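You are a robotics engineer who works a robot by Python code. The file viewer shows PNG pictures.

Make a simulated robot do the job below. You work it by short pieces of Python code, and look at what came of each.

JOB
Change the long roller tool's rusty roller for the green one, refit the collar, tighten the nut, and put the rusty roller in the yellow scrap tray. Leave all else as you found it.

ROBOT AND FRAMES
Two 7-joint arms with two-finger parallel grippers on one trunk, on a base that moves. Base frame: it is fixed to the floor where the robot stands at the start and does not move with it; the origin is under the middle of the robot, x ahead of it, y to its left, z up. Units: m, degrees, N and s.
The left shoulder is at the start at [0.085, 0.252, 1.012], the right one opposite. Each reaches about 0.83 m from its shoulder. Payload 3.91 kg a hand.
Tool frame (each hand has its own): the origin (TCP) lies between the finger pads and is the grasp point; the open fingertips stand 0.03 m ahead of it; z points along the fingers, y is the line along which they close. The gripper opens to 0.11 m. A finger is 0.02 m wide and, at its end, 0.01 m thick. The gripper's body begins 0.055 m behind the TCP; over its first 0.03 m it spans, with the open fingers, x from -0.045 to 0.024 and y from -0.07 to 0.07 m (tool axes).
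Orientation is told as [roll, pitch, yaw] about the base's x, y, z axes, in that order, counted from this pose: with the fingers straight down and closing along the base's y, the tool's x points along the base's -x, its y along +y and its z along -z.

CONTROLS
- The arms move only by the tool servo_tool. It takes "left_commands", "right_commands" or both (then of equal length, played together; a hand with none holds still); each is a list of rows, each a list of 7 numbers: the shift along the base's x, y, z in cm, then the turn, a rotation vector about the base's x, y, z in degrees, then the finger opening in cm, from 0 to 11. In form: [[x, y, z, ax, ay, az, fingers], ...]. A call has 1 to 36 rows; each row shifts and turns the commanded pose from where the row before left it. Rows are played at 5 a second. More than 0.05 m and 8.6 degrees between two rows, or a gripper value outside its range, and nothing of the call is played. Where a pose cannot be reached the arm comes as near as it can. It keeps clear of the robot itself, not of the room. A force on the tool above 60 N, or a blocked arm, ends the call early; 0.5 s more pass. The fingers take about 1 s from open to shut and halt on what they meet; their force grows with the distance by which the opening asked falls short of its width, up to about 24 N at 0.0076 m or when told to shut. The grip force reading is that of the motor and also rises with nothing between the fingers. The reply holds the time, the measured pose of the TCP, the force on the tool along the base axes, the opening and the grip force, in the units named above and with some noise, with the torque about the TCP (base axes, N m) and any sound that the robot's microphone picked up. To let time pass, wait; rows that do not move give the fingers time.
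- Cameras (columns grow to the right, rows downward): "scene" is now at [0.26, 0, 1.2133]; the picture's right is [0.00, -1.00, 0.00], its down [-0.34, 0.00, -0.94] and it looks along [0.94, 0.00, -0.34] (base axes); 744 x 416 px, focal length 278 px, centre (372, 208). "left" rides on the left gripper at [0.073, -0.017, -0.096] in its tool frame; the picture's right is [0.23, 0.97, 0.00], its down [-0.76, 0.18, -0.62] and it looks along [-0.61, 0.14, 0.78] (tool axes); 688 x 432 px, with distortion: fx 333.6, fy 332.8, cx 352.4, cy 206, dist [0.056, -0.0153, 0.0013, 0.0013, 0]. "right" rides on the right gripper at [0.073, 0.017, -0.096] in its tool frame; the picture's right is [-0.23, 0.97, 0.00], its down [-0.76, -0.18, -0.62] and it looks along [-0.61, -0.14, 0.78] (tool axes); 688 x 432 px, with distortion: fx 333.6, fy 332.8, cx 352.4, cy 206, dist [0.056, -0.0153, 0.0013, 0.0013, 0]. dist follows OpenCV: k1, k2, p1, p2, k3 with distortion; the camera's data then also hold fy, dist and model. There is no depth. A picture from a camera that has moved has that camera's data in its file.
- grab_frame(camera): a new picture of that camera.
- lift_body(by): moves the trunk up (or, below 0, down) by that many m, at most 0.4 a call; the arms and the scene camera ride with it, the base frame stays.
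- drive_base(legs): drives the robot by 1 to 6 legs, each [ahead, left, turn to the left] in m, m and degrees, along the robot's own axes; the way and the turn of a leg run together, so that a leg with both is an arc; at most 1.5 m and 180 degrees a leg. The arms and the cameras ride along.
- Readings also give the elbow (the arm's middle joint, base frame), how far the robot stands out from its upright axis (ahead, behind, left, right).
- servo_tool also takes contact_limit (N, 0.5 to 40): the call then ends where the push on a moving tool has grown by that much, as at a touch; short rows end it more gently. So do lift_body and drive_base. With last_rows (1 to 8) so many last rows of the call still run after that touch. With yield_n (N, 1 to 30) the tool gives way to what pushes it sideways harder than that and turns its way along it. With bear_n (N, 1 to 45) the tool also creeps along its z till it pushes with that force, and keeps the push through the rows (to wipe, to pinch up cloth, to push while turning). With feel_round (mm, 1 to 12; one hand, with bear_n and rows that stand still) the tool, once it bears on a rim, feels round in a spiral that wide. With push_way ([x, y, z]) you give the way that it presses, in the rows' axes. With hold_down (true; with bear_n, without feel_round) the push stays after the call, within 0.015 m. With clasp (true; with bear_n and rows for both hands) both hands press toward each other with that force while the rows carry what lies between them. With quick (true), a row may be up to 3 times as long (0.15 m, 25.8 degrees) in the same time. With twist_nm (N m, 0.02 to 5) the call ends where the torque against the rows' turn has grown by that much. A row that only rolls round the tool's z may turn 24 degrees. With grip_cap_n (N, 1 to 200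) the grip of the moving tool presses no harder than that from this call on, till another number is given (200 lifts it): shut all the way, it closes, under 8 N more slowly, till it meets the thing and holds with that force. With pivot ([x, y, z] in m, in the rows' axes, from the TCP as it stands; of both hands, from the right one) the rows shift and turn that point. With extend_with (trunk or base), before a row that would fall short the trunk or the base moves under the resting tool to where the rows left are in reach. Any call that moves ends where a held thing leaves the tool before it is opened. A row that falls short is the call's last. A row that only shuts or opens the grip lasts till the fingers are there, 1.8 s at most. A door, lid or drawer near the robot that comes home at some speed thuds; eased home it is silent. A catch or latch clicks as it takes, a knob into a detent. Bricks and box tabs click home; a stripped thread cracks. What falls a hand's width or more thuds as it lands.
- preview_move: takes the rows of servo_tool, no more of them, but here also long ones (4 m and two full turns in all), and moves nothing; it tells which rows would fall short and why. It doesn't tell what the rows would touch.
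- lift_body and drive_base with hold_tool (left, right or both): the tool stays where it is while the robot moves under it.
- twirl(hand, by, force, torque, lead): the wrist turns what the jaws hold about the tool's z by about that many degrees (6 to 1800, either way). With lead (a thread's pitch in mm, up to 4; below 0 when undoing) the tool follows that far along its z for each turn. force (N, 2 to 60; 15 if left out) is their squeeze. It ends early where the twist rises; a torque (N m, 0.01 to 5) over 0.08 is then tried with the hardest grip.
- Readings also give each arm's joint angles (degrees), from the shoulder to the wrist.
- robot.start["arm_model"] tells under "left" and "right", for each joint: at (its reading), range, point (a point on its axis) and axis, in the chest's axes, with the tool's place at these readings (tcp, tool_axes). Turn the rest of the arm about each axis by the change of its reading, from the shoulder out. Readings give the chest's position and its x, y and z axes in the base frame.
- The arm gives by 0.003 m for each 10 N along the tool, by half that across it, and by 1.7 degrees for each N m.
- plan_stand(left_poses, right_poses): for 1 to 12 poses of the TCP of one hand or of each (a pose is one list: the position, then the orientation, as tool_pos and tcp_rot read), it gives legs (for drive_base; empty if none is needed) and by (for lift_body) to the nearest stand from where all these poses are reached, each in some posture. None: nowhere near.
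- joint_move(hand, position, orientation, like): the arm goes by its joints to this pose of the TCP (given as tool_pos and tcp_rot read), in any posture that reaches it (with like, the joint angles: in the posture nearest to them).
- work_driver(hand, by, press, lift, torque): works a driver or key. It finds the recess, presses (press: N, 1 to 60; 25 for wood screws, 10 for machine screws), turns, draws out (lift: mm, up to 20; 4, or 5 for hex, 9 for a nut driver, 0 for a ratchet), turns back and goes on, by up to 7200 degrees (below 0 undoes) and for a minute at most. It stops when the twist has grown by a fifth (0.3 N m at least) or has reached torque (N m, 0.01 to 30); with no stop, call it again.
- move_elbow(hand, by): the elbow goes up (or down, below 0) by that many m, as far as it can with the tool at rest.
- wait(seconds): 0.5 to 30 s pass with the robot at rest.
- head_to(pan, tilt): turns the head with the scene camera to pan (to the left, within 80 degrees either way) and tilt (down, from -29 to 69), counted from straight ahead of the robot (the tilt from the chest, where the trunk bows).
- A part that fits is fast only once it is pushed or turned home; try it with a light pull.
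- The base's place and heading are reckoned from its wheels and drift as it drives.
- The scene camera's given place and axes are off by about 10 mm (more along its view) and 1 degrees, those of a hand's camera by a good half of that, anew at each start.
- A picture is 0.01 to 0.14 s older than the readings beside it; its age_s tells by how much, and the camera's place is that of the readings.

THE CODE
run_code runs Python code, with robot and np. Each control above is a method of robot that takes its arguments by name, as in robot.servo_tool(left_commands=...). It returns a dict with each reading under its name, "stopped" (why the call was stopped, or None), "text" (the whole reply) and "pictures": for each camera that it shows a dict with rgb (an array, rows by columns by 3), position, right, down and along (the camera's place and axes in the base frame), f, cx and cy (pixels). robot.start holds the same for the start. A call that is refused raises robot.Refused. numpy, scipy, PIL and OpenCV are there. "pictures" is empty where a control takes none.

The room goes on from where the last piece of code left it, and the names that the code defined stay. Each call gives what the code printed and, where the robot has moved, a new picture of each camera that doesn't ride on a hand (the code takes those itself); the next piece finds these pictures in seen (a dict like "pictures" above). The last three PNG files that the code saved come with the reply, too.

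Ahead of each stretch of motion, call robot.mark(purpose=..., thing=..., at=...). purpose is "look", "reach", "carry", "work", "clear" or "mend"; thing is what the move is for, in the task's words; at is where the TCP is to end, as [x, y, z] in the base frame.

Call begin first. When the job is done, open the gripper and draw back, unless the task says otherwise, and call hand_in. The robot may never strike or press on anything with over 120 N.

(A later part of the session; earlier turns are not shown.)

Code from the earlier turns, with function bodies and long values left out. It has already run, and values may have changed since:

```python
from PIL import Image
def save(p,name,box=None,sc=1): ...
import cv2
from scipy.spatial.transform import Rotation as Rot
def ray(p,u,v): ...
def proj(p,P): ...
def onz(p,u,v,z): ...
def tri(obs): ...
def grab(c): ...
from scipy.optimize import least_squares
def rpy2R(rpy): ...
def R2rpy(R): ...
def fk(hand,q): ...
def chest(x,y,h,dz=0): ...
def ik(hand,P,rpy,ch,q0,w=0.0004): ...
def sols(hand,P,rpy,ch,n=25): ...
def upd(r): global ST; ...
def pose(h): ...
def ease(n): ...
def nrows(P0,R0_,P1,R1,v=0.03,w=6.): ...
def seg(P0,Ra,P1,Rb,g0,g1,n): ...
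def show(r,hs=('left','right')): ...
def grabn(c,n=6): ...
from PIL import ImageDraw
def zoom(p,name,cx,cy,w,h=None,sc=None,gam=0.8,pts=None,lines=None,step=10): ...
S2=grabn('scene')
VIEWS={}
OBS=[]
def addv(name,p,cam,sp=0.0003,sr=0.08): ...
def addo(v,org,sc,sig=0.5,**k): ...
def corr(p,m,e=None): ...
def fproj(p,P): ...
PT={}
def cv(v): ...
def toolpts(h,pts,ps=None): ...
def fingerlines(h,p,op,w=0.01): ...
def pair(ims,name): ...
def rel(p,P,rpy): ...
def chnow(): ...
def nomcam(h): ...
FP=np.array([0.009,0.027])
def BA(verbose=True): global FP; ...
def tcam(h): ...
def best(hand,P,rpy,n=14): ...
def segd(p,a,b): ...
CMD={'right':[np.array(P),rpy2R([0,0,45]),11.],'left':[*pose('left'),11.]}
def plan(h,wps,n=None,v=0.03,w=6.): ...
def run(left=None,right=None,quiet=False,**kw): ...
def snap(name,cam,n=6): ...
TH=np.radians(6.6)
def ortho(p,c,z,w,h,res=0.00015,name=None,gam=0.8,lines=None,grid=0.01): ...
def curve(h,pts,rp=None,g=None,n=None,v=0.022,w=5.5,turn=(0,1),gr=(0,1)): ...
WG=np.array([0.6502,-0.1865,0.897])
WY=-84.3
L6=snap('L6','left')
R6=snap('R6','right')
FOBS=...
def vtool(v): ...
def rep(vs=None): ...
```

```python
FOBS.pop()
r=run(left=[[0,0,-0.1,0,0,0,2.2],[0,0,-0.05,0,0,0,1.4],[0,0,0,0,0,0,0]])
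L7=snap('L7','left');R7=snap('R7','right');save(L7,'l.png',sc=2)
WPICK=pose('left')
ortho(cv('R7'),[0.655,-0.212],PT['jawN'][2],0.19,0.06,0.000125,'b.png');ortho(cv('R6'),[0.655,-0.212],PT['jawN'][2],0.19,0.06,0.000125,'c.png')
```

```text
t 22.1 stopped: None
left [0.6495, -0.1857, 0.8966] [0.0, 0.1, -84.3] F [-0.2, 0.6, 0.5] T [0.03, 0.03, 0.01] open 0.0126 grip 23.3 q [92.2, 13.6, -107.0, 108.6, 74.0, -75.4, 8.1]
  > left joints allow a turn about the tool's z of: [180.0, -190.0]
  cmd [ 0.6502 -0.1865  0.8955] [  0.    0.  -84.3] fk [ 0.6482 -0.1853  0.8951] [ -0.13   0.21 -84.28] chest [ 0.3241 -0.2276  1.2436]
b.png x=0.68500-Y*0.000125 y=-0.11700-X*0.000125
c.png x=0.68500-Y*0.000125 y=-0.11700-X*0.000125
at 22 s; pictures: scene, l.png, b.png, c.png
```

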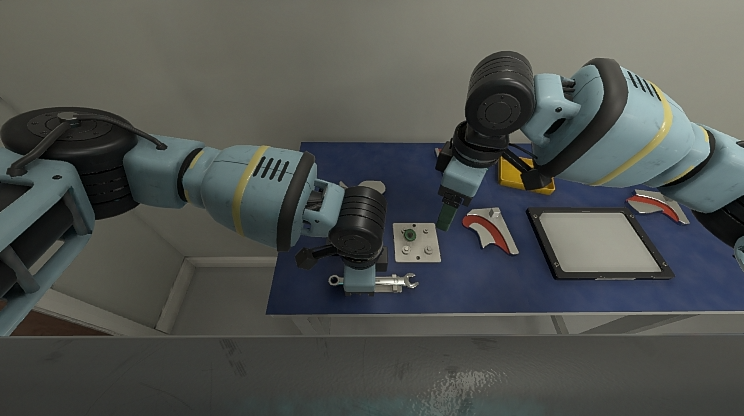

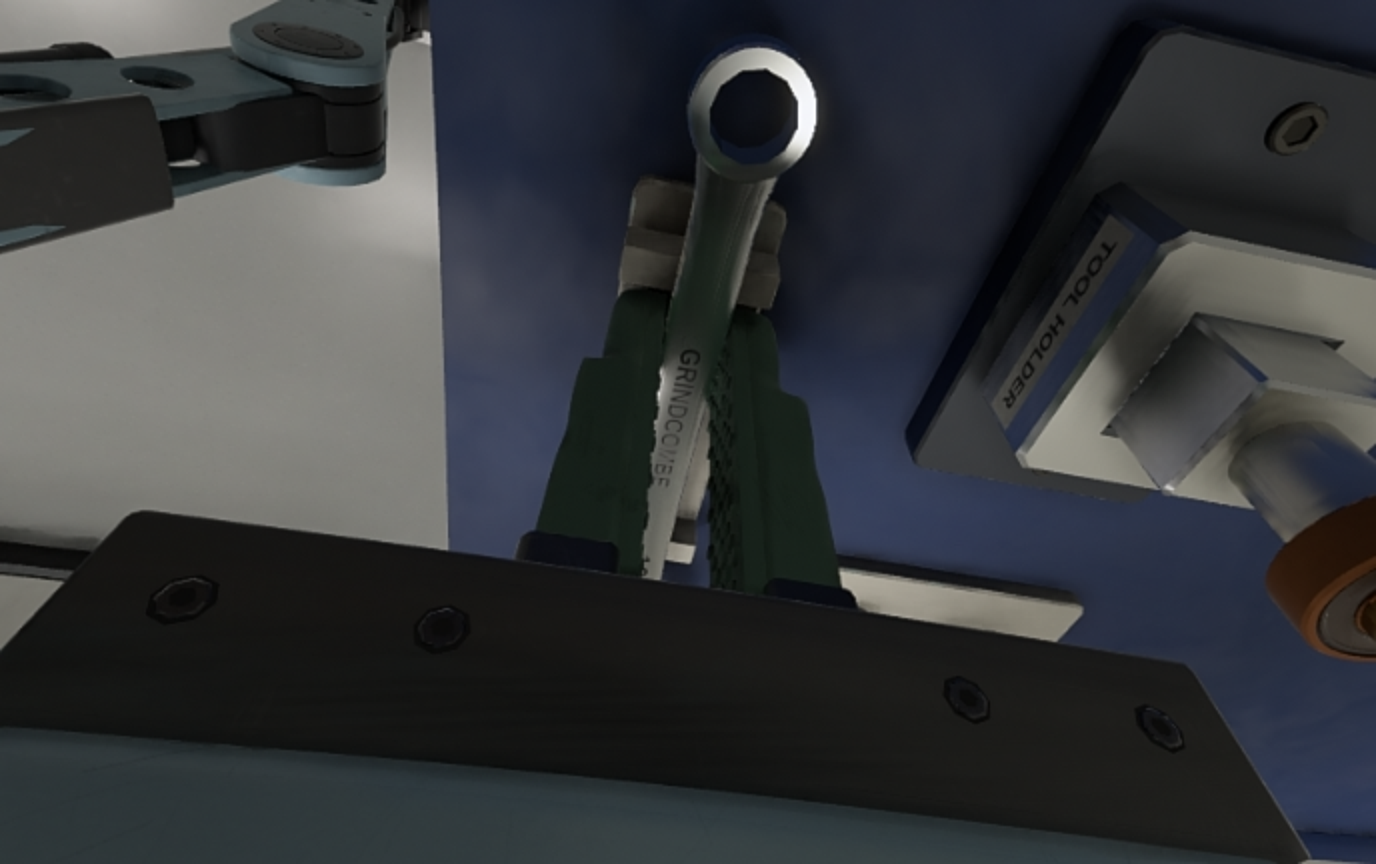

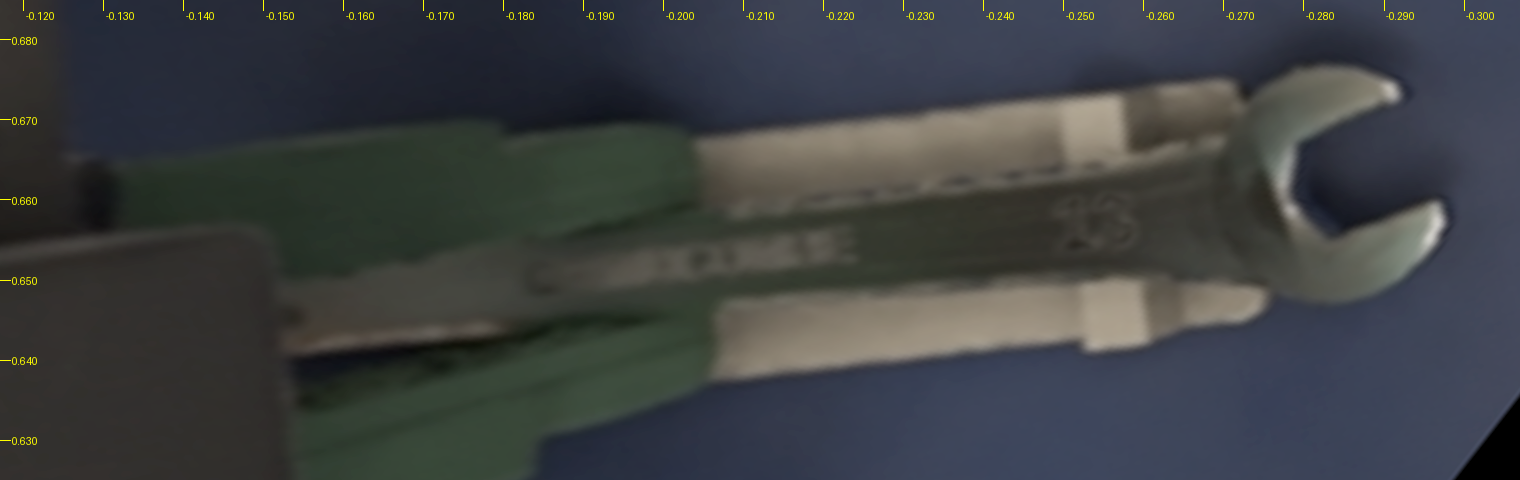

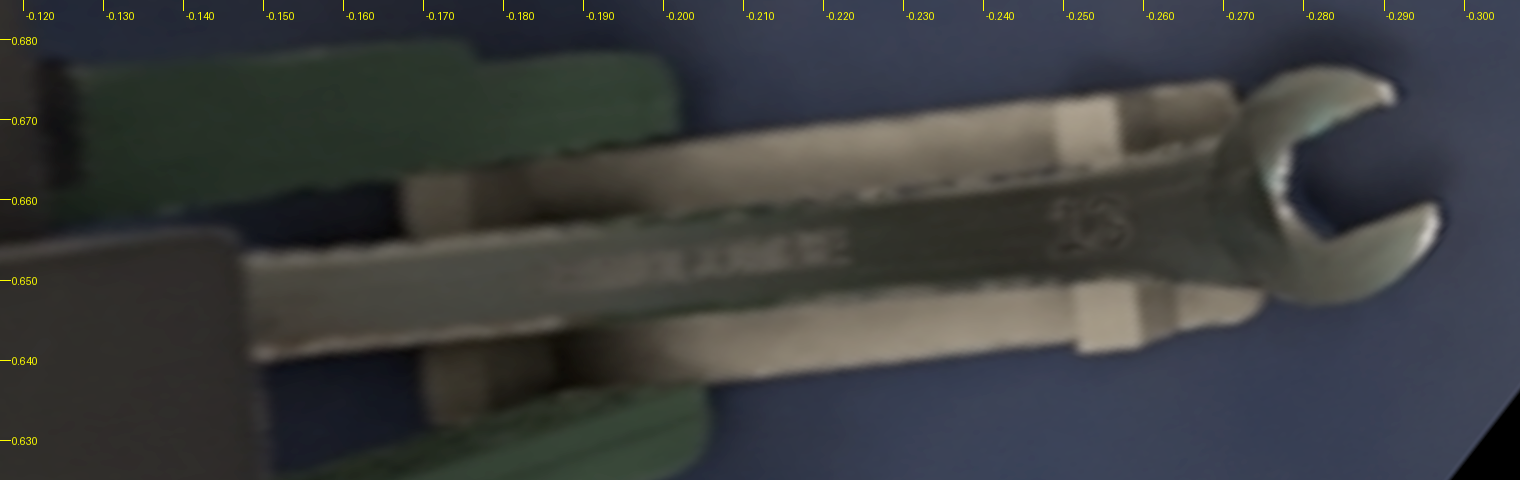

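```python
def hexl(c,ang,z,af=0.013): return np.array([[c[0]+af/np.sqrt(3)*np.cos(np.radians(ang+60*i)),c[1]+af/np.sqrt(3)*np.sin(np.radians(ang+60*i)),z] for i in range(7)])
def circ(c,r,z=None,nrm=(0,0,1),n=49):
    c=np.array([c[0],c[1],c[2] if z is None else z]);nrm=np.array(nrm,float)/np.linalg.norm(nrm);a=np.cross([0,1,0],nrm);a/=np.linalg.norm(a);b=np.cross(nrm,a)
    t=np.linspace(0,2*np.pi,n);return c+r*(np.outer(np.cos(t),a)+np.outer(np.sin(t),b))
N=PT['nut'].copy()
pair([ortho(cv(v),N,N[2],0.04,0.04,0.00007,lines=[hexl(N,5,0)]) for v in ('S2','R3')],'a.png')
Pp=np.array([0.6495,-0.1853,0.8955]);Rp=rpy2R([-0.1,0.18,-84.3])
JAW=Rp.T@(np.array([0.6623,-0.2851,0.8741])-Pp);print(JAW)
```

```text
[-0.1006  0.0029  0.0211]
at 22 s; pictures: a.png
```

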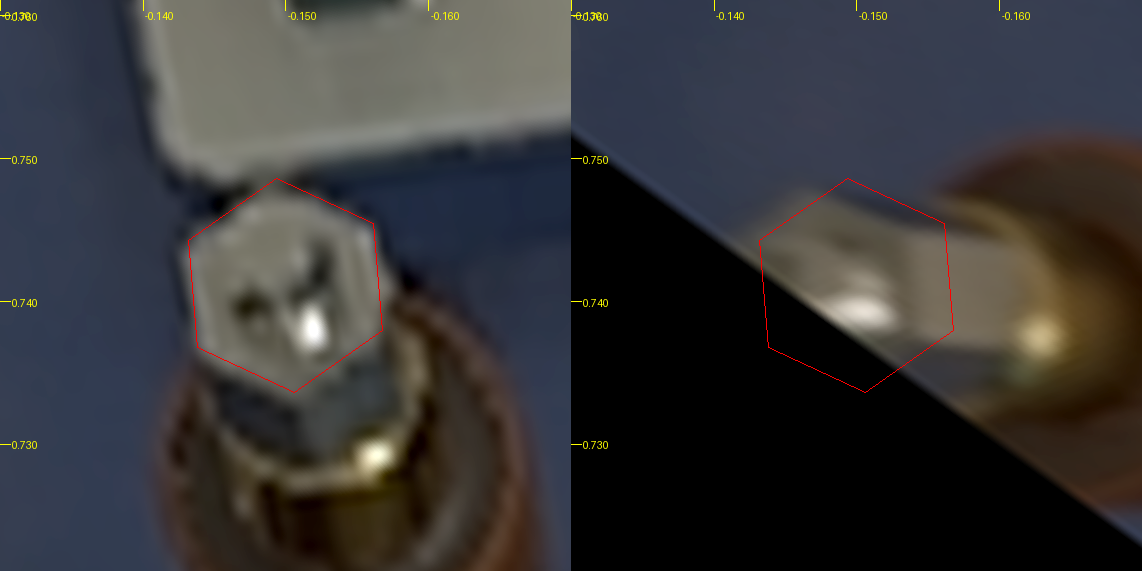

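```python
def az(a): return np.array([np.cos(np.radians(a)),np.sin(np.radians(a)),0])
def simcam(h,P,R):
    t=tcam(h);q=dict(t);q.update(position=np.array(P)+R@t['position'],right=R@t['right'],down=R@t['down'],along=R@t['along']);return q
for P,y in (([0.765,-0.29,1.03],76),([0.79,-0.205,1.01],95),([0.795,-0.19,1.01],100)):
    c=simcam('right',P,rpy2R([0,0,y]));print(c['position'],fproj(c,[N,N+0.03*az(127),PT['hR'],PT['scF']]).round().tolist())
print(fproj(tcam('right'),[[0.01,0.013+0.012,0.03],[0.01,0.013+0.016,0.0],[0.01,0.013+0.02,-0.04]]))
Rw=rpy2R([0,0,-68.3]);Pw=np.array([*(N+0.028*az(127))[:2],0.948])-Rw@JAW;print(Pw)
rl=curve('left',[CMD['left'][0]+[0,0,0.075],[0.635,-0.17,0.985],[0.635,-0.02,0.975],Pw],Rw,n=16,turn=(0.6,1));Q=curve.Q
R_=CMD['left'][1]
for i,w_ in enumerate(rl):
    R_=Rot.from_rotvec(np.radians(w_[3:6])).as_matrix()@R_;J=Q[i+1]+R_@JAW
    print(Q[i+1].round(3),J.round(3),round(segd(N[:2],Q[i+1][:2],J[:2]),3))
rr=curve('right',[[0.795,-0.195,1.01]],[0,0,98],2.6,n=16,gr=(0,0.4))
print(robot.preview_move(left_commands=rl,right_commands=rr)['text'])
```

```text
[ 0.7245 -0.356   1.1199] [[457.0, 266.0], [489.0, 278.0], [418.0, 168.0], [308.0, 92.0]]
[ 0.7732 -0.2805  1.0999] [[438.0, 215.0], [467.0, 242.0], [411.0, 96.0], [307.0, -81.0]]
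[ 0.7849 -0.2667  1.0999] [[440.0, 201.0], [466.0, 231.0], [418.0, 80.0], [328.0, -126.0]]
[[391.746  138.863 ]
 [412.6056 179.643 ]
 [455.5935 275.1436]]
[ 0.6844 -0.0352  0.9691]
[ 0.65  -0.186  0.904] [ 0.663 -0.286  0.883] 0.098
[ 0.65  -0.186  0.914] [ 0.663 -0.286  0.893] 0.098
[ 0.649 -0.184  0.927] [ 0.662 -0.284  0.906] 0.098
[ 0.648 -0.18   0.94 ] [ 0.661 -0.28   0.919] 0.098
[ 0.646 -0.172  0.953] [ 0.659 -0.272  0.932] 0.098
[ 0.644 -0.159  0.963] [ 0.657 -0.259  0.942] 0.097
[ 0.643 -0.143  0.969] [ 0.656 -0.243  0.948] 0.096
[ 0.643 -0.126  0.973] [ 0.656 -0.226  0.952] 0.094
[ 0.644 -0.109  0.975] [ 0.657 -0.209  0.954] 0.091
[ 0.646 -0.092  0.975] [ 0.662 -0.191  0.954] 0.085
[ 0.649 -0.075  0.975] [ 0.67  -0.174  0.954] 0.074
[ 0.653 -0.061  0.974] [ 0.679 -0.158  0.953] 0.062
[ 0.659 -0.048  0.973] [ 0.689 -0.144  0.952] 0.052
[ 0.667 -0.038  0.972] [ 0.701 -0.133  0.951] 0.043
[ 0.676 -0.034  0.97 ] [ 0.714 -0.128  0.949] 0.035
[ 0.684 -0.035  0.969] [ 0.724 -0.128  0.948] 0.028
every row is in reach
at 22 s; pictures: scene
```

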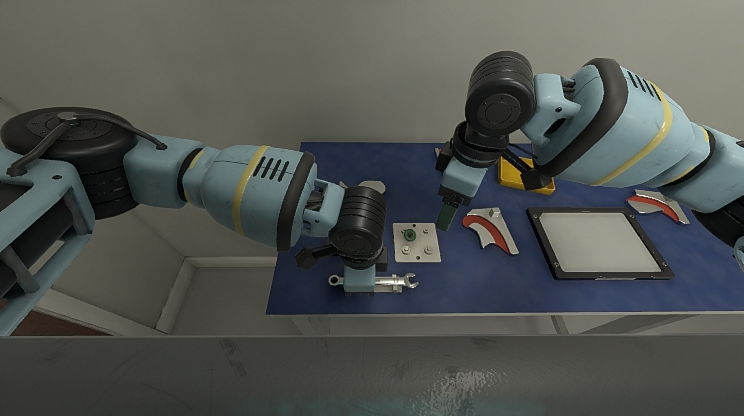

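```python
rr=curve('right',[[0.803,-0.195,1.0]],[0,0,98],2.6,n=16,gr=(0,0.6))
robot.mark(purpose="carry",thing="the wrench, to the nut",at=Pw.tolist())
r=run(left=rl,right=rr)
L8=snap('L8','left');R8=snap('R8','right');save(L8,'l.png',sc=2);save(R8,'r.png',sc=2);zoom(R8,'a.png',480,190,170,240,sc=6)
```

```text
t 25.8 stopped: None
left [0.686, -0.034, 0.9701] [-0.2, 0.1, -68.1] F [0.0, 0.1, -0.8] T [0.02, 0.01, -0.01] open 0.0125 grip 23.3 q [101.0, 39.7, -102.7, 118.0, 82.5, -78.5, 4.8]
right [0.8022, -0.195, 1.0009] [-0.4, 0.3, 98.0] F [1.5, 0.4, 0.6] T [0.01, -0.02, -0.01] open 0.0252 grip 0.0 q [89.2, 12.6, -79.8, 84.0, 75.8, -95.8, -22.3]
  > left joints allow a turn about the tool's z of: [170.0, -170.0]
  > right joints allow a turn about the tool's z of: [200.0, -150.0]
  cmd [ 0.6844 -0.0352  0.9691] [  0.    0.  -68.3] fk [ 0.6856 -0.0344  0.9699] [ -0.17   0.01 -68.19] chest [ 0.3254 -0.2269  1.2439]
  cmd [ 0.803 -0.195  1.   ] [ 0.  0. 98.] fk [ 0.8029 -0.195   1.0008] [-0.25  0.3  98.  ] chest [ 0.3254 -0.2269  1.2439]
a.png u=394.5+X/6 v=69.5+Y/6
at 26 s; pictures: scene, l.png, r.png, a.png
```

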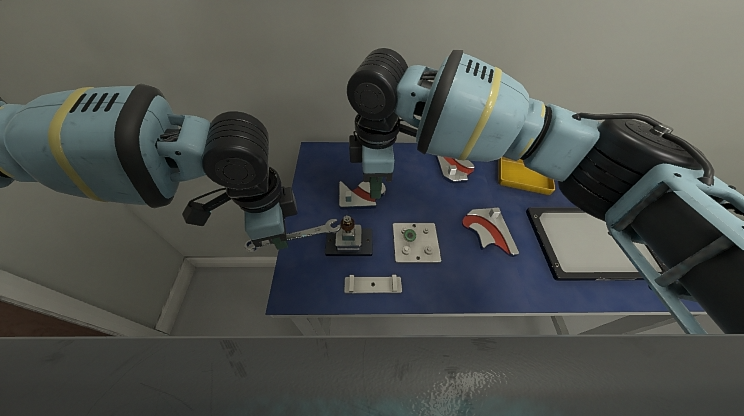

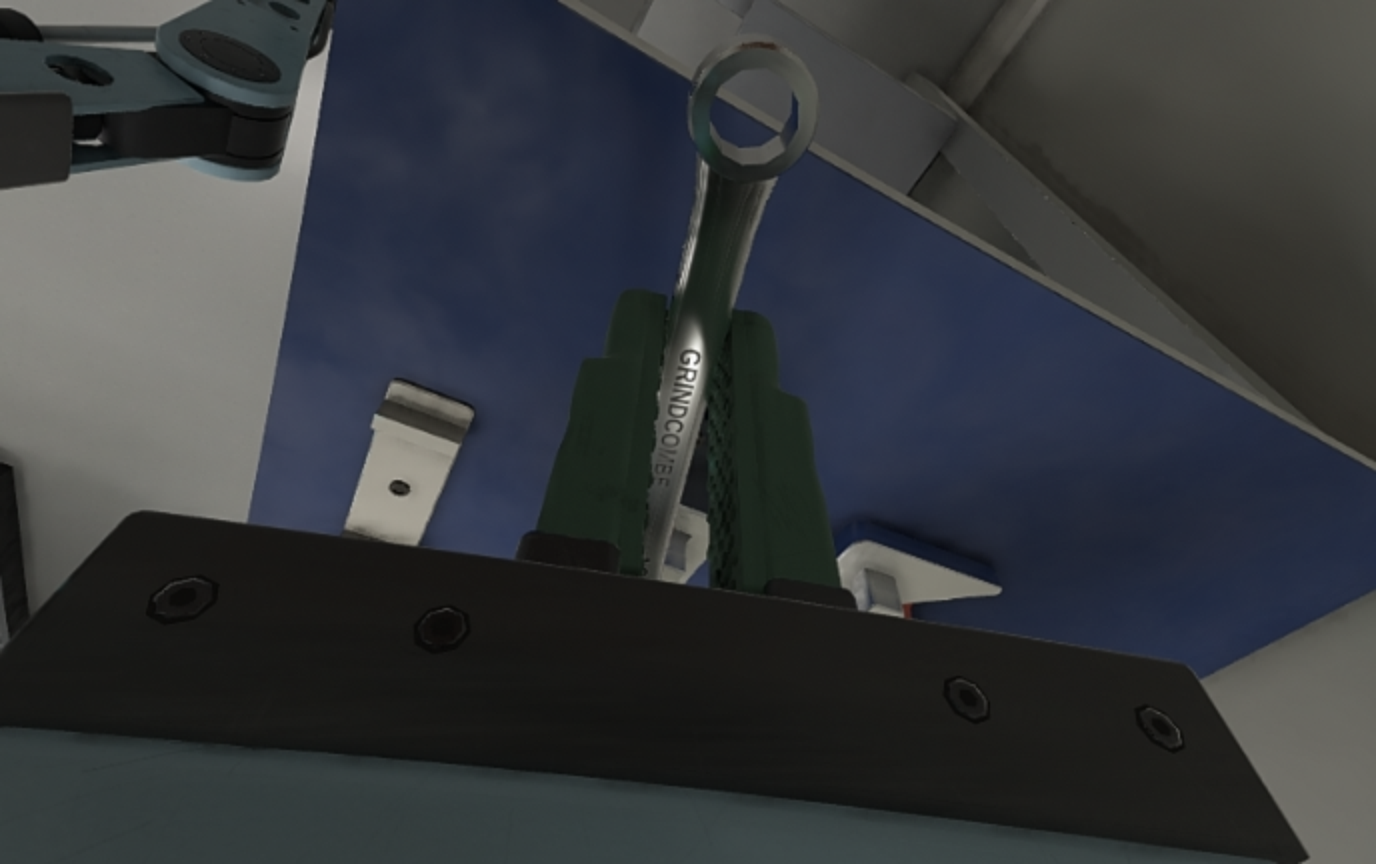

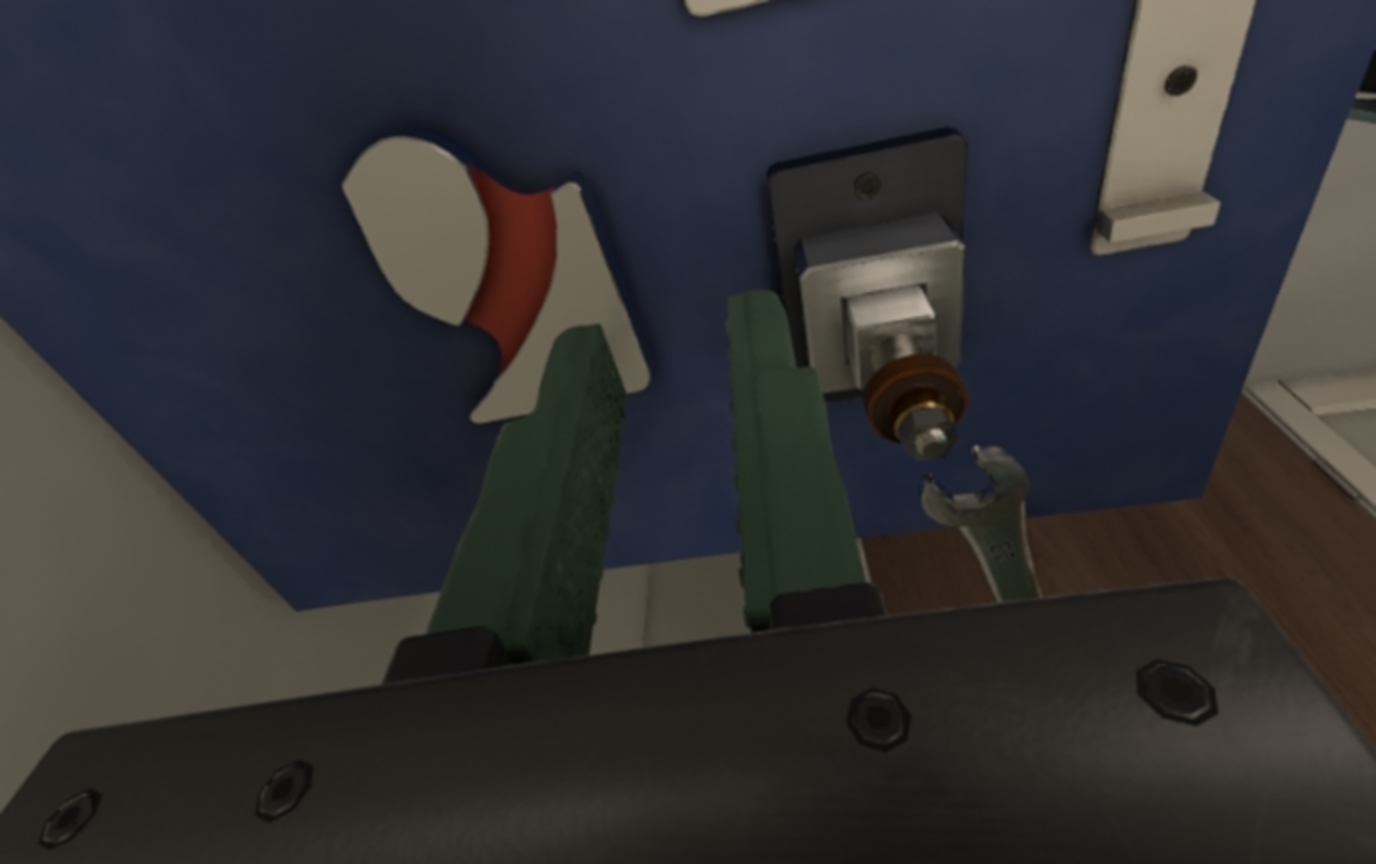

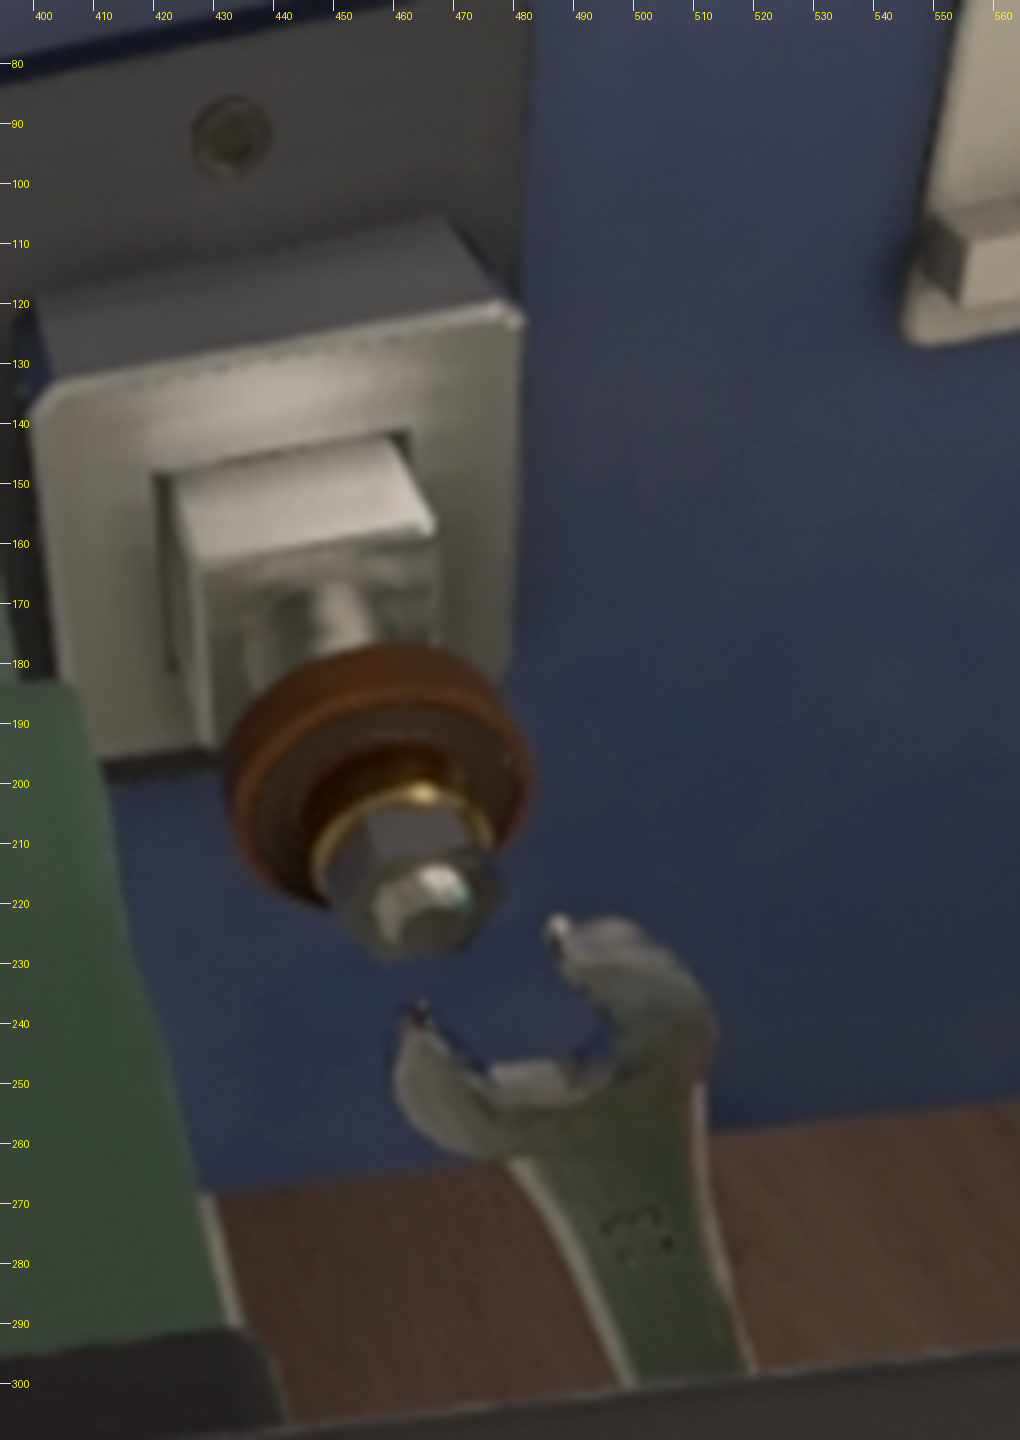

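```python
addo('R8',(394.5,69.5),6,hR=(231,138),shRN=(433,530),bLF2=(970,238),bLF=(958,308))
addo('R8',(-.5,-.5),2,sig=0.7,scW=(1181,80),bLN2=(1221,202),bLN=(1213,225))
addo('L8',(-.5,-.5),2,sig=0.7,scW=(400,488),bLN=(375,414),bLN2=(371,427),bLF=(465,433),bLF2=(460,445))
FOBS+=[('right',0.0252,1,1,727/2-.5,297/2-.5),('right',0.0252,1,-1,600/2-.5,324/2-.5),('right',0.0252,-1,-1,627/2-.5,396/2-.5)]
BA();rep()
S8=snap('S8','scene')
zoom(R8,'a.png',470,215,100,100,sc=11,gam=0.6);zoom(S2,'b.png',327,183,44,44,sc=22,gam=0.6);zoom(S8,'c.png',340,225,50,36,sc=22,gam=0.6)
```

```text
scene [4.88 0.74 8.25] [ 0.18  1.1  -0.36] +- [2.85 2.91 2.26] [0.31 0.32 0.22]
left [ 4.49 -1.42 -5.49] [ 0.2  -0.23 -0.12] +- [0.53 1.27 1.46] [0.22 0.18 0.11]
right [ 5.31 -5.71  3.4 ] [-0.09  0.45 -0.21] +- [0.45 1.28 1.46] [0.24 0.16 0.1 ]
finger [0.0094 0.0277] [0.0001 0.0018] [0.5 1.4 0.1 0.9 0.9 1.  0.4 0.6 0.7 0.2 1.1 0.9 0.6 0.7 0.9 0.5 1.1 1.  1.9 1.3 1.2]
scF [ 0.7956 -0.2882  0.8659] [0.6 0.7 2.2]
scN [ 0.7162 -0.2974  0.8663] [0.5 0.6 2.1]
pegNL [ 0.7294 -0.2715  0.8756] [0.5 0.7 2.2]
pegNR [ 0.7348 -0.3194  0.8763] [0.5 0.6 2.2]
green [ 0.7629 -0.2785  0.8773] [0.6 0.6 2.1]
hL [ 0.7346 -0.1097  0.8712] [0.6 0.6 2.1]
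hR [ 0.7436 -0.1889  0.8707] [0.5 0.7 2.2]
nut [ 0.7406 -0.1493  0.9525] [0.9 1.2 2.3]
ring [ 0.6445 -0.1349  0.8785] [0.5 0.6 2.1]
jawF [ 0.6724 -0.2907  0.8768] [0.6 0.7 2.1]
jawN [ 0.659  -0.2961  0.877 ] [0.6 0.7 2.1]
bLF [ 0.6616 -0.1625  0.8723] [0.5 0.6 2. ]
bRF [ 0.6722 -0.2535  0.8724] [0.5 0.6 2. ]
bLN [ 0.63   -0.1663  0.8728] [0.5 0.6 2. ]
bRN [ 0.6403 -0.2567  0.8723] [0.5 0.6 2. ]
bLN2 [ 0.6308 -0.1741  0.8727] [0.5 0.6 2.1]
bLF2 [ 0.6624 -0.1705  0.8717] [0.5 0.6 2. ]
bRN2 [ 0.6396 -0.2492  0.8728] [0.5 0.6 2. ]
bRF2 [ 0.671  -0.2456  0.8727] [0.5 0.6 2. ]
shLN [ 0.7262 -0.1395  0.9108] [0.6 0.6 2. ]
shRN [ 0.7289 -0.1622  0.911 ] [0.5 0.6 2. ]
pegFR [ 0.7819 -0.3149  0.8796] [2.2 2.4 7. ]
scW [ 0.6515 -0.2103  0.8649] [0.7 0.7 2.2]
S2 [-0.4  0.3 -0.1] [-0.01  0.04  0.02] rms 0.22 {'shRN': 0.7}
S3 [ 0.1 -0.1 -0. ] [-0.02 -0.03 -0.02] rms 0.19 {}
R3 [ 0.1 -0.  -0.1] [-0.03 -0.03 -0.04] rms 0.31 {'nut': 1.0}
L3 [-0.6  0.5  0.2] [-0.03  0.1  -0.06] rms 0.31 {'jawF': 0.9}
R4 [ 0.1  0.1 -0.1] [-0.   -0.02 -0.  ] rms 0.85 {'jawN': 1.7, 'jawF': 1.2}
R5 [0.  0.1 0.3] [ 0.09  0.03 -0.01] rms 0.17 {}
L5 [-0.5  0.3 -2.1] [0.05 0.1  0.07] rms 0.32 {'shLN': 1.4}
L6 [ 0.1 -0.   0.8] [ 0.08 -0.03 -0.05] rms 0.37 {'bLF': 0.9, 'shLN': 0.7}
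R6 [-0.   0.4  0.5] [ 0.1  0.  -0. ] rms 0.14 {}
L8 [ 0.1 -0.4  0.2] [-0.06 -0.09 -0.03] rms 1.90 {'bLN': 2.2, 'bLN2': 1.6, 'bLF': 3.6, 'bLF2': 3.9}
R8 [ 0.4 -0.8 -0.3] [-0.11 -0.02  0.  ] rms 0.31 {'bLN': 0.8}
R4 [ 0.7345 -0.53    1.0615] [-0.19 -0.22 45.09] ('read', [0.3, -0.2, -1.0]) ('fk', [0.7, 0.4, -0.2]) ('cmd', [0.5, 0.0, -1.5])
R5 [ 0.75   -0.3356  1.0291] [-0.05  0.12 65.77] ('read', [-1.0, -0.5, -0.6]) ('fk', [-1.1, -0.6, 0.2]) ('cmd', [-0.0, 0.6, 0.9])
L5 [ 0.6556 -0.1295  0.9992] [ -0.01   0.45 -83.27] ('read', [-0.2, 0.5, 0.4]) ('fk', [-0.7, -0.3, 0.5]) ('cmd', [-0.6, -0.5, 0.8])
L6 [ 0.6496 -0.1851  0.8972] [ -0.08   0.22 -84.27] ('read', [-0.9, -0.5, -0.1]) ('fk', [-0.9, -0.8, 0.1]) ('cmd', [0.6, -1.4, -0.2])
R6 [ 0.7496 -0.3349  1.0293] [-0.08  0.09 65.79] ('read', [-1.0, -0.7, -0.7]) ('fk', [-1.3, -0.4, -0.3]) ('cmd', [0.4, -0.1, 0.7])
L7 [ 0.6501 -0.1843  0.8963] [ -0.04   0.17 -84.26] ('read', [-0.6, -1.4, 0.3]) ('fk', [-1.9, -0.9, -1.2]) ('cmd', [0.1, -2.2, -0.8])
R7 [ 0.7496 -0.3354  1.0286] [-0.12  0.19 65.78] ('read', [-1.0, -0.2, -0.1]) ('fk', [-1.3, 0.2, 0.4]) ('cmd', [0.4, 0.4, 1.4])
L8 [ 0.6847 -0.0362  0.9699] [ -0.14  -0.   -68.13] ('read', [1.3, 2.2, 0.2]) ('fk', [0.9, 1.8, -0.0]) ('cmd', [-0.3, 1.0, -0.9])
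R8 [ 0.8022 -0.1954  0.9999] [-0.28  0.43 98.06] ('read', [-0.0, 0.4, 1.0]) ('fk', [0.6, 0.4, 0.8]) ('cmd', [0.8, 0.4, 0.1])
a.png u=419.5+X/11 v=164.5+Y/11
b.png u=304.5+X/22 v=160.5+Y/22
c.png u=314.5+X/22 v=206.5+Y/22
at 26 s; pictures: a.png, b.png, c.png
```

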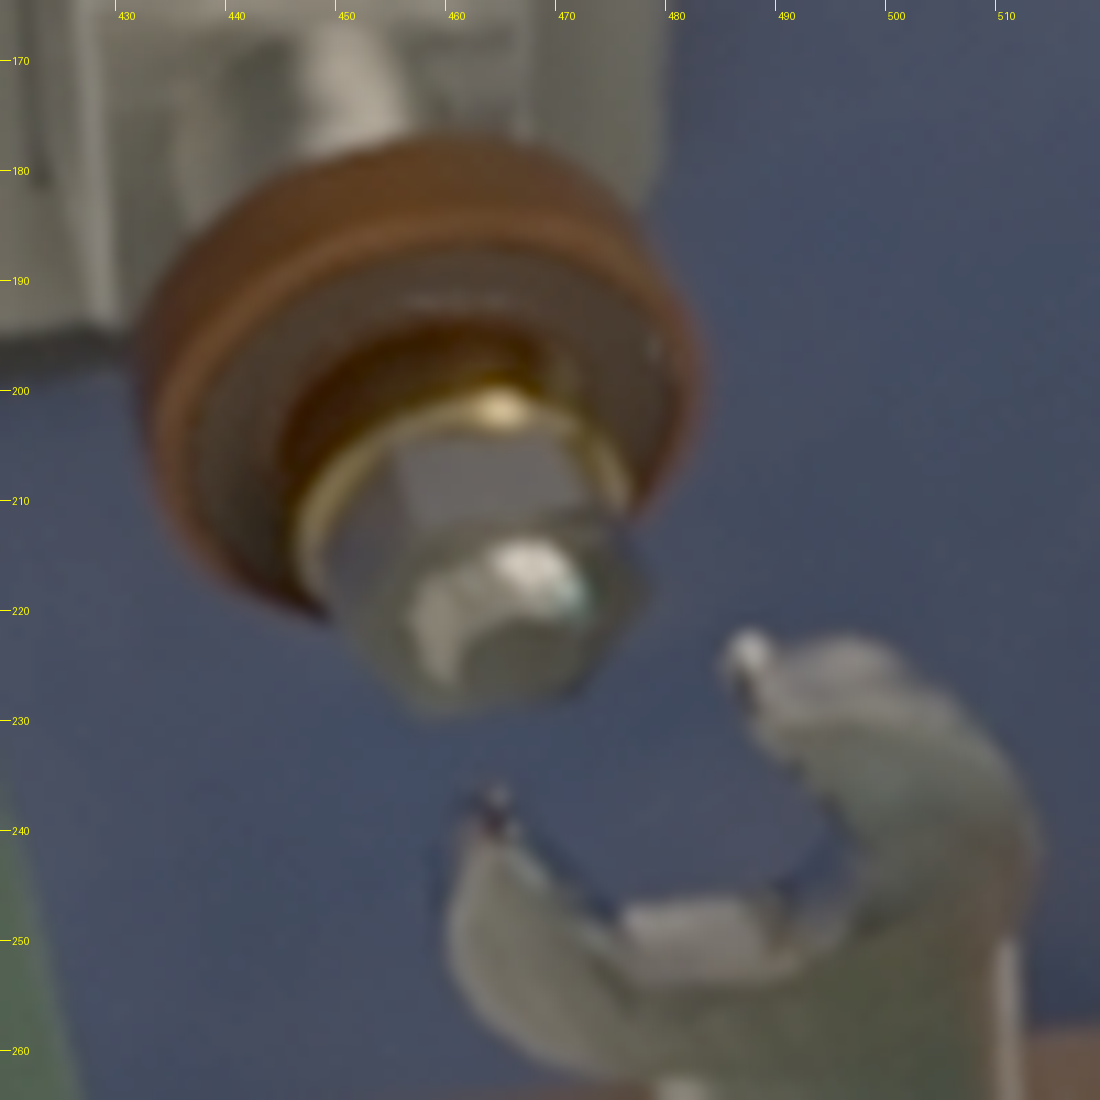

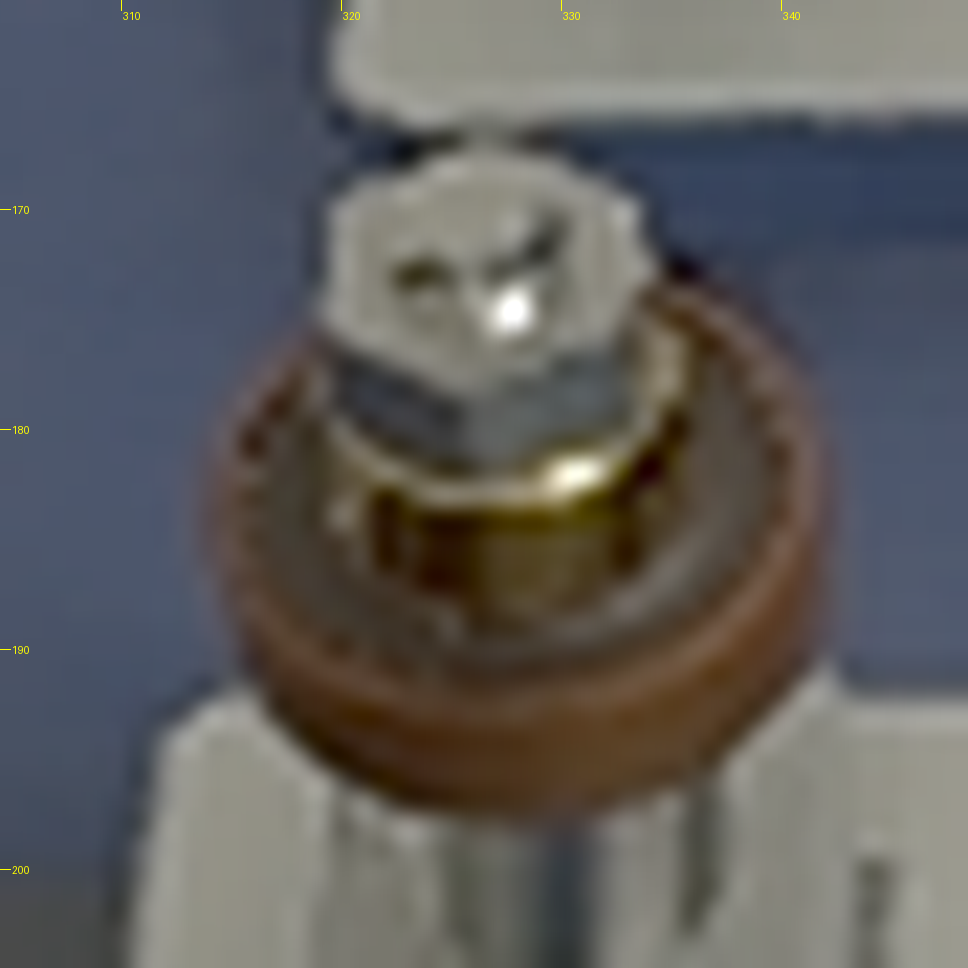

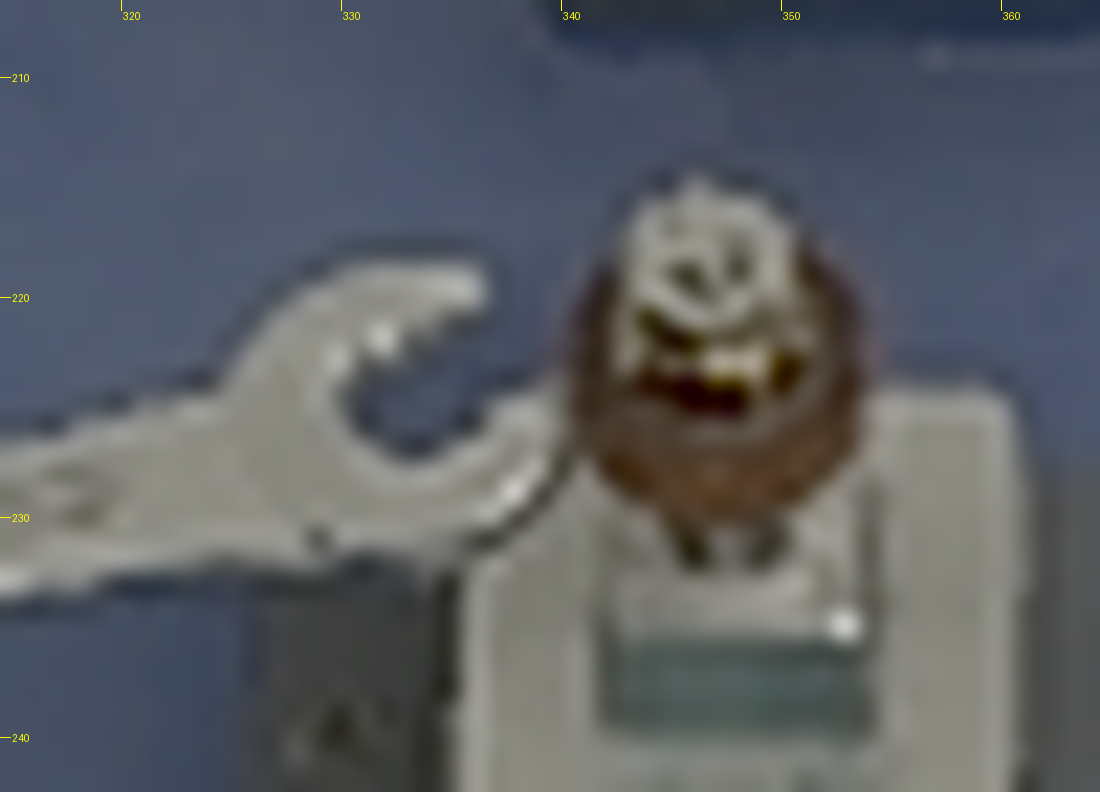

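```python
OBS[:]=[o for o in OBS if not(o[0]=='L8' and o[1]!='scW') and not (o[0]=='R4' and o[1].startswith('jaw'))]
BA(False)
def px(org,sc,L): return [(org[0]+X/sc,org[1]+Y/sc) for X,Y in L]
oR=(419.5,164.5);oS=(304.5,160.5)
EDG={'seal':[('R8',px(oR,11,[(460,243),(600,268),(670,380),(650,470),(300,300),(195,420),(190,490),(240,580)])),('S2',px(oS,22,[(510,692),(240,500),(790,470),(330,640),(700,625),(280,385),(745,345)])),('R3',px((391.5,-.5),5,[(1307,785),(1340,728),(1420,699),(1350,836)]))],
'rbot':[('R8',px(oR,11,[(450,133),(580,165),(300,168),(180,260)])),('S2',px(oS,22,[(530,822),(370,790),(700,775),(270,715),(790,680)])),('R3',px((391.5,-.5),5,[(1256,770),(1290,710),(1380,672)]))],
'ctop':[('R8',px(oR,11,[(470,392),(570,415),(625,490),(360,440),(298,520),(305,590)])),('S2',px(oS,22,[(500,510),(380,480),(630,470),(690,370),(315,400)]))],
'cbot':[('R8',px(oR,11,[(450,318),(350,355),(285,430)])),('S2',px(oS,22,[(520,622),(390,590),(630,580)]))]}
HV=[('R8',px(oR,11,[(418,532),(585,515),(655,600),(575,698),(418,720),(330,632)]),[5,4,3,2,1,0]),('S2',px(oS,22,[(470,400),(325,340),(335,205),(635,205),(625,335)]),[3,2,1,5,4])]
def fs(x):
    c=x[:2];res=[]
    for k,z,r_ in (('seal',x[2],x[3]),('rbot',x[4],x[5]),('ctop',x[6],x[7]),('cbot',x[2],x[7])):
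        for v,L in EDG[k]: res+=[np.linalg.norm(onz(CV[v],u,w,z)[:2]-c)-r_ for u,w in L]
    H=hexl(c,x[9]*1000,x[8])
    for v,L,I in HV:
        for (u,w),i in zip(L,I): res+=list((onz(CV[v],u,w,x[8])-H[i])[:2])
    return np.array(res)*1000
CV={v:cv(v) for v in VIEWS}
o=least_squares(fs,[0.7406,-0.149,0.935,0.0115,0.927,0.014,0.943,0.008,0.95,0.007],x_scale=0.001);print(o.x,np.sqrt((o.fun**2).mean()))
STK=o.x.copy();AX=np.r_[STK[:2],0]
def jawl(P,R,dz):
    c=P+R@JAW;a=R2rpy(R)[2]+15.3;f=az(a);l=az(a+90)
    return np.array([c+f*u+l*w+[0,0,dz] for u,w in ((.0093,.0067),(-.0039,.0067),(-.0075,0),(-.0039,-.0067),(.0093,-.0067))])
def stack(): return [circ(AX,STK[3],STK[2]),circ(AX,STK[5],STK[4]),circ(AX,STK[7],STK[6]),hexl(AX,STK[9]*1000,STK[8])]
Pl,Rl=pose('left');print(Pl+Rl@JAW)
L=stack()+[jawl(Pl,Rl,0.0027),jawl(Pl,Rl,-0.0027)]
zoom(R8,'a.png',470,215,100,100,sc=11,gam=0.6,lines=[fproj(cv('R8'),l) for l in L]);zoom(S8,'c.png',340,225,50,36,sc=22,gam=0.6,lines=[fproj(cv('S8'),l) for l in L])
ortho(cv('R8'),AX+0.012*az(127),STK[8],0.06,0.06,0.00006,'b.png',0.6,lines=[L[3],L[4]])
```

```text
scene [5.15 0.44 8.36] [ 0.17  1.08 -0.36] +- [2.85 2.93 2.27] [0.32 0.32 0.22]
left [ 4.51 -1.28 -5.46] [ 0.25 -0.23 -0.13] +- [0.53 1.27 1.46] [0.23 0.18 0.11]
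right [ 5.22 -5.85  3.38] [-0.15  0.48 -0.21] +- [0.47 1.29 1.46] [0.25 0.17 0.1 ]
finger [0.0094 0.0277] [0.0001 0.0018] [0.5 1.4 0.  0.9 0.9 1.  0.4 0.6 0.6 0.2 1.1 0.9 0.6 0.7 0.9 0.4 1.1 1.  1.9 1.3 1.2]
[ 0.7391 -0.1496  0.9399  0.0123  0.9313  0.0129  0.9468  0.0079  0.9539  0.0064] 0.4331851488089407
[ 0.7261 -0.1263  0.9488]
a.png u=419.5+X/11 v=164.5+Y/11
c.png u=314.5+X/22 v=206.5+Y/22
b.png x=0.76181-Y*6e-05 y=-0.11000-X*6e-05
at 26 s; pictures: a.png, c.png, b.png
```

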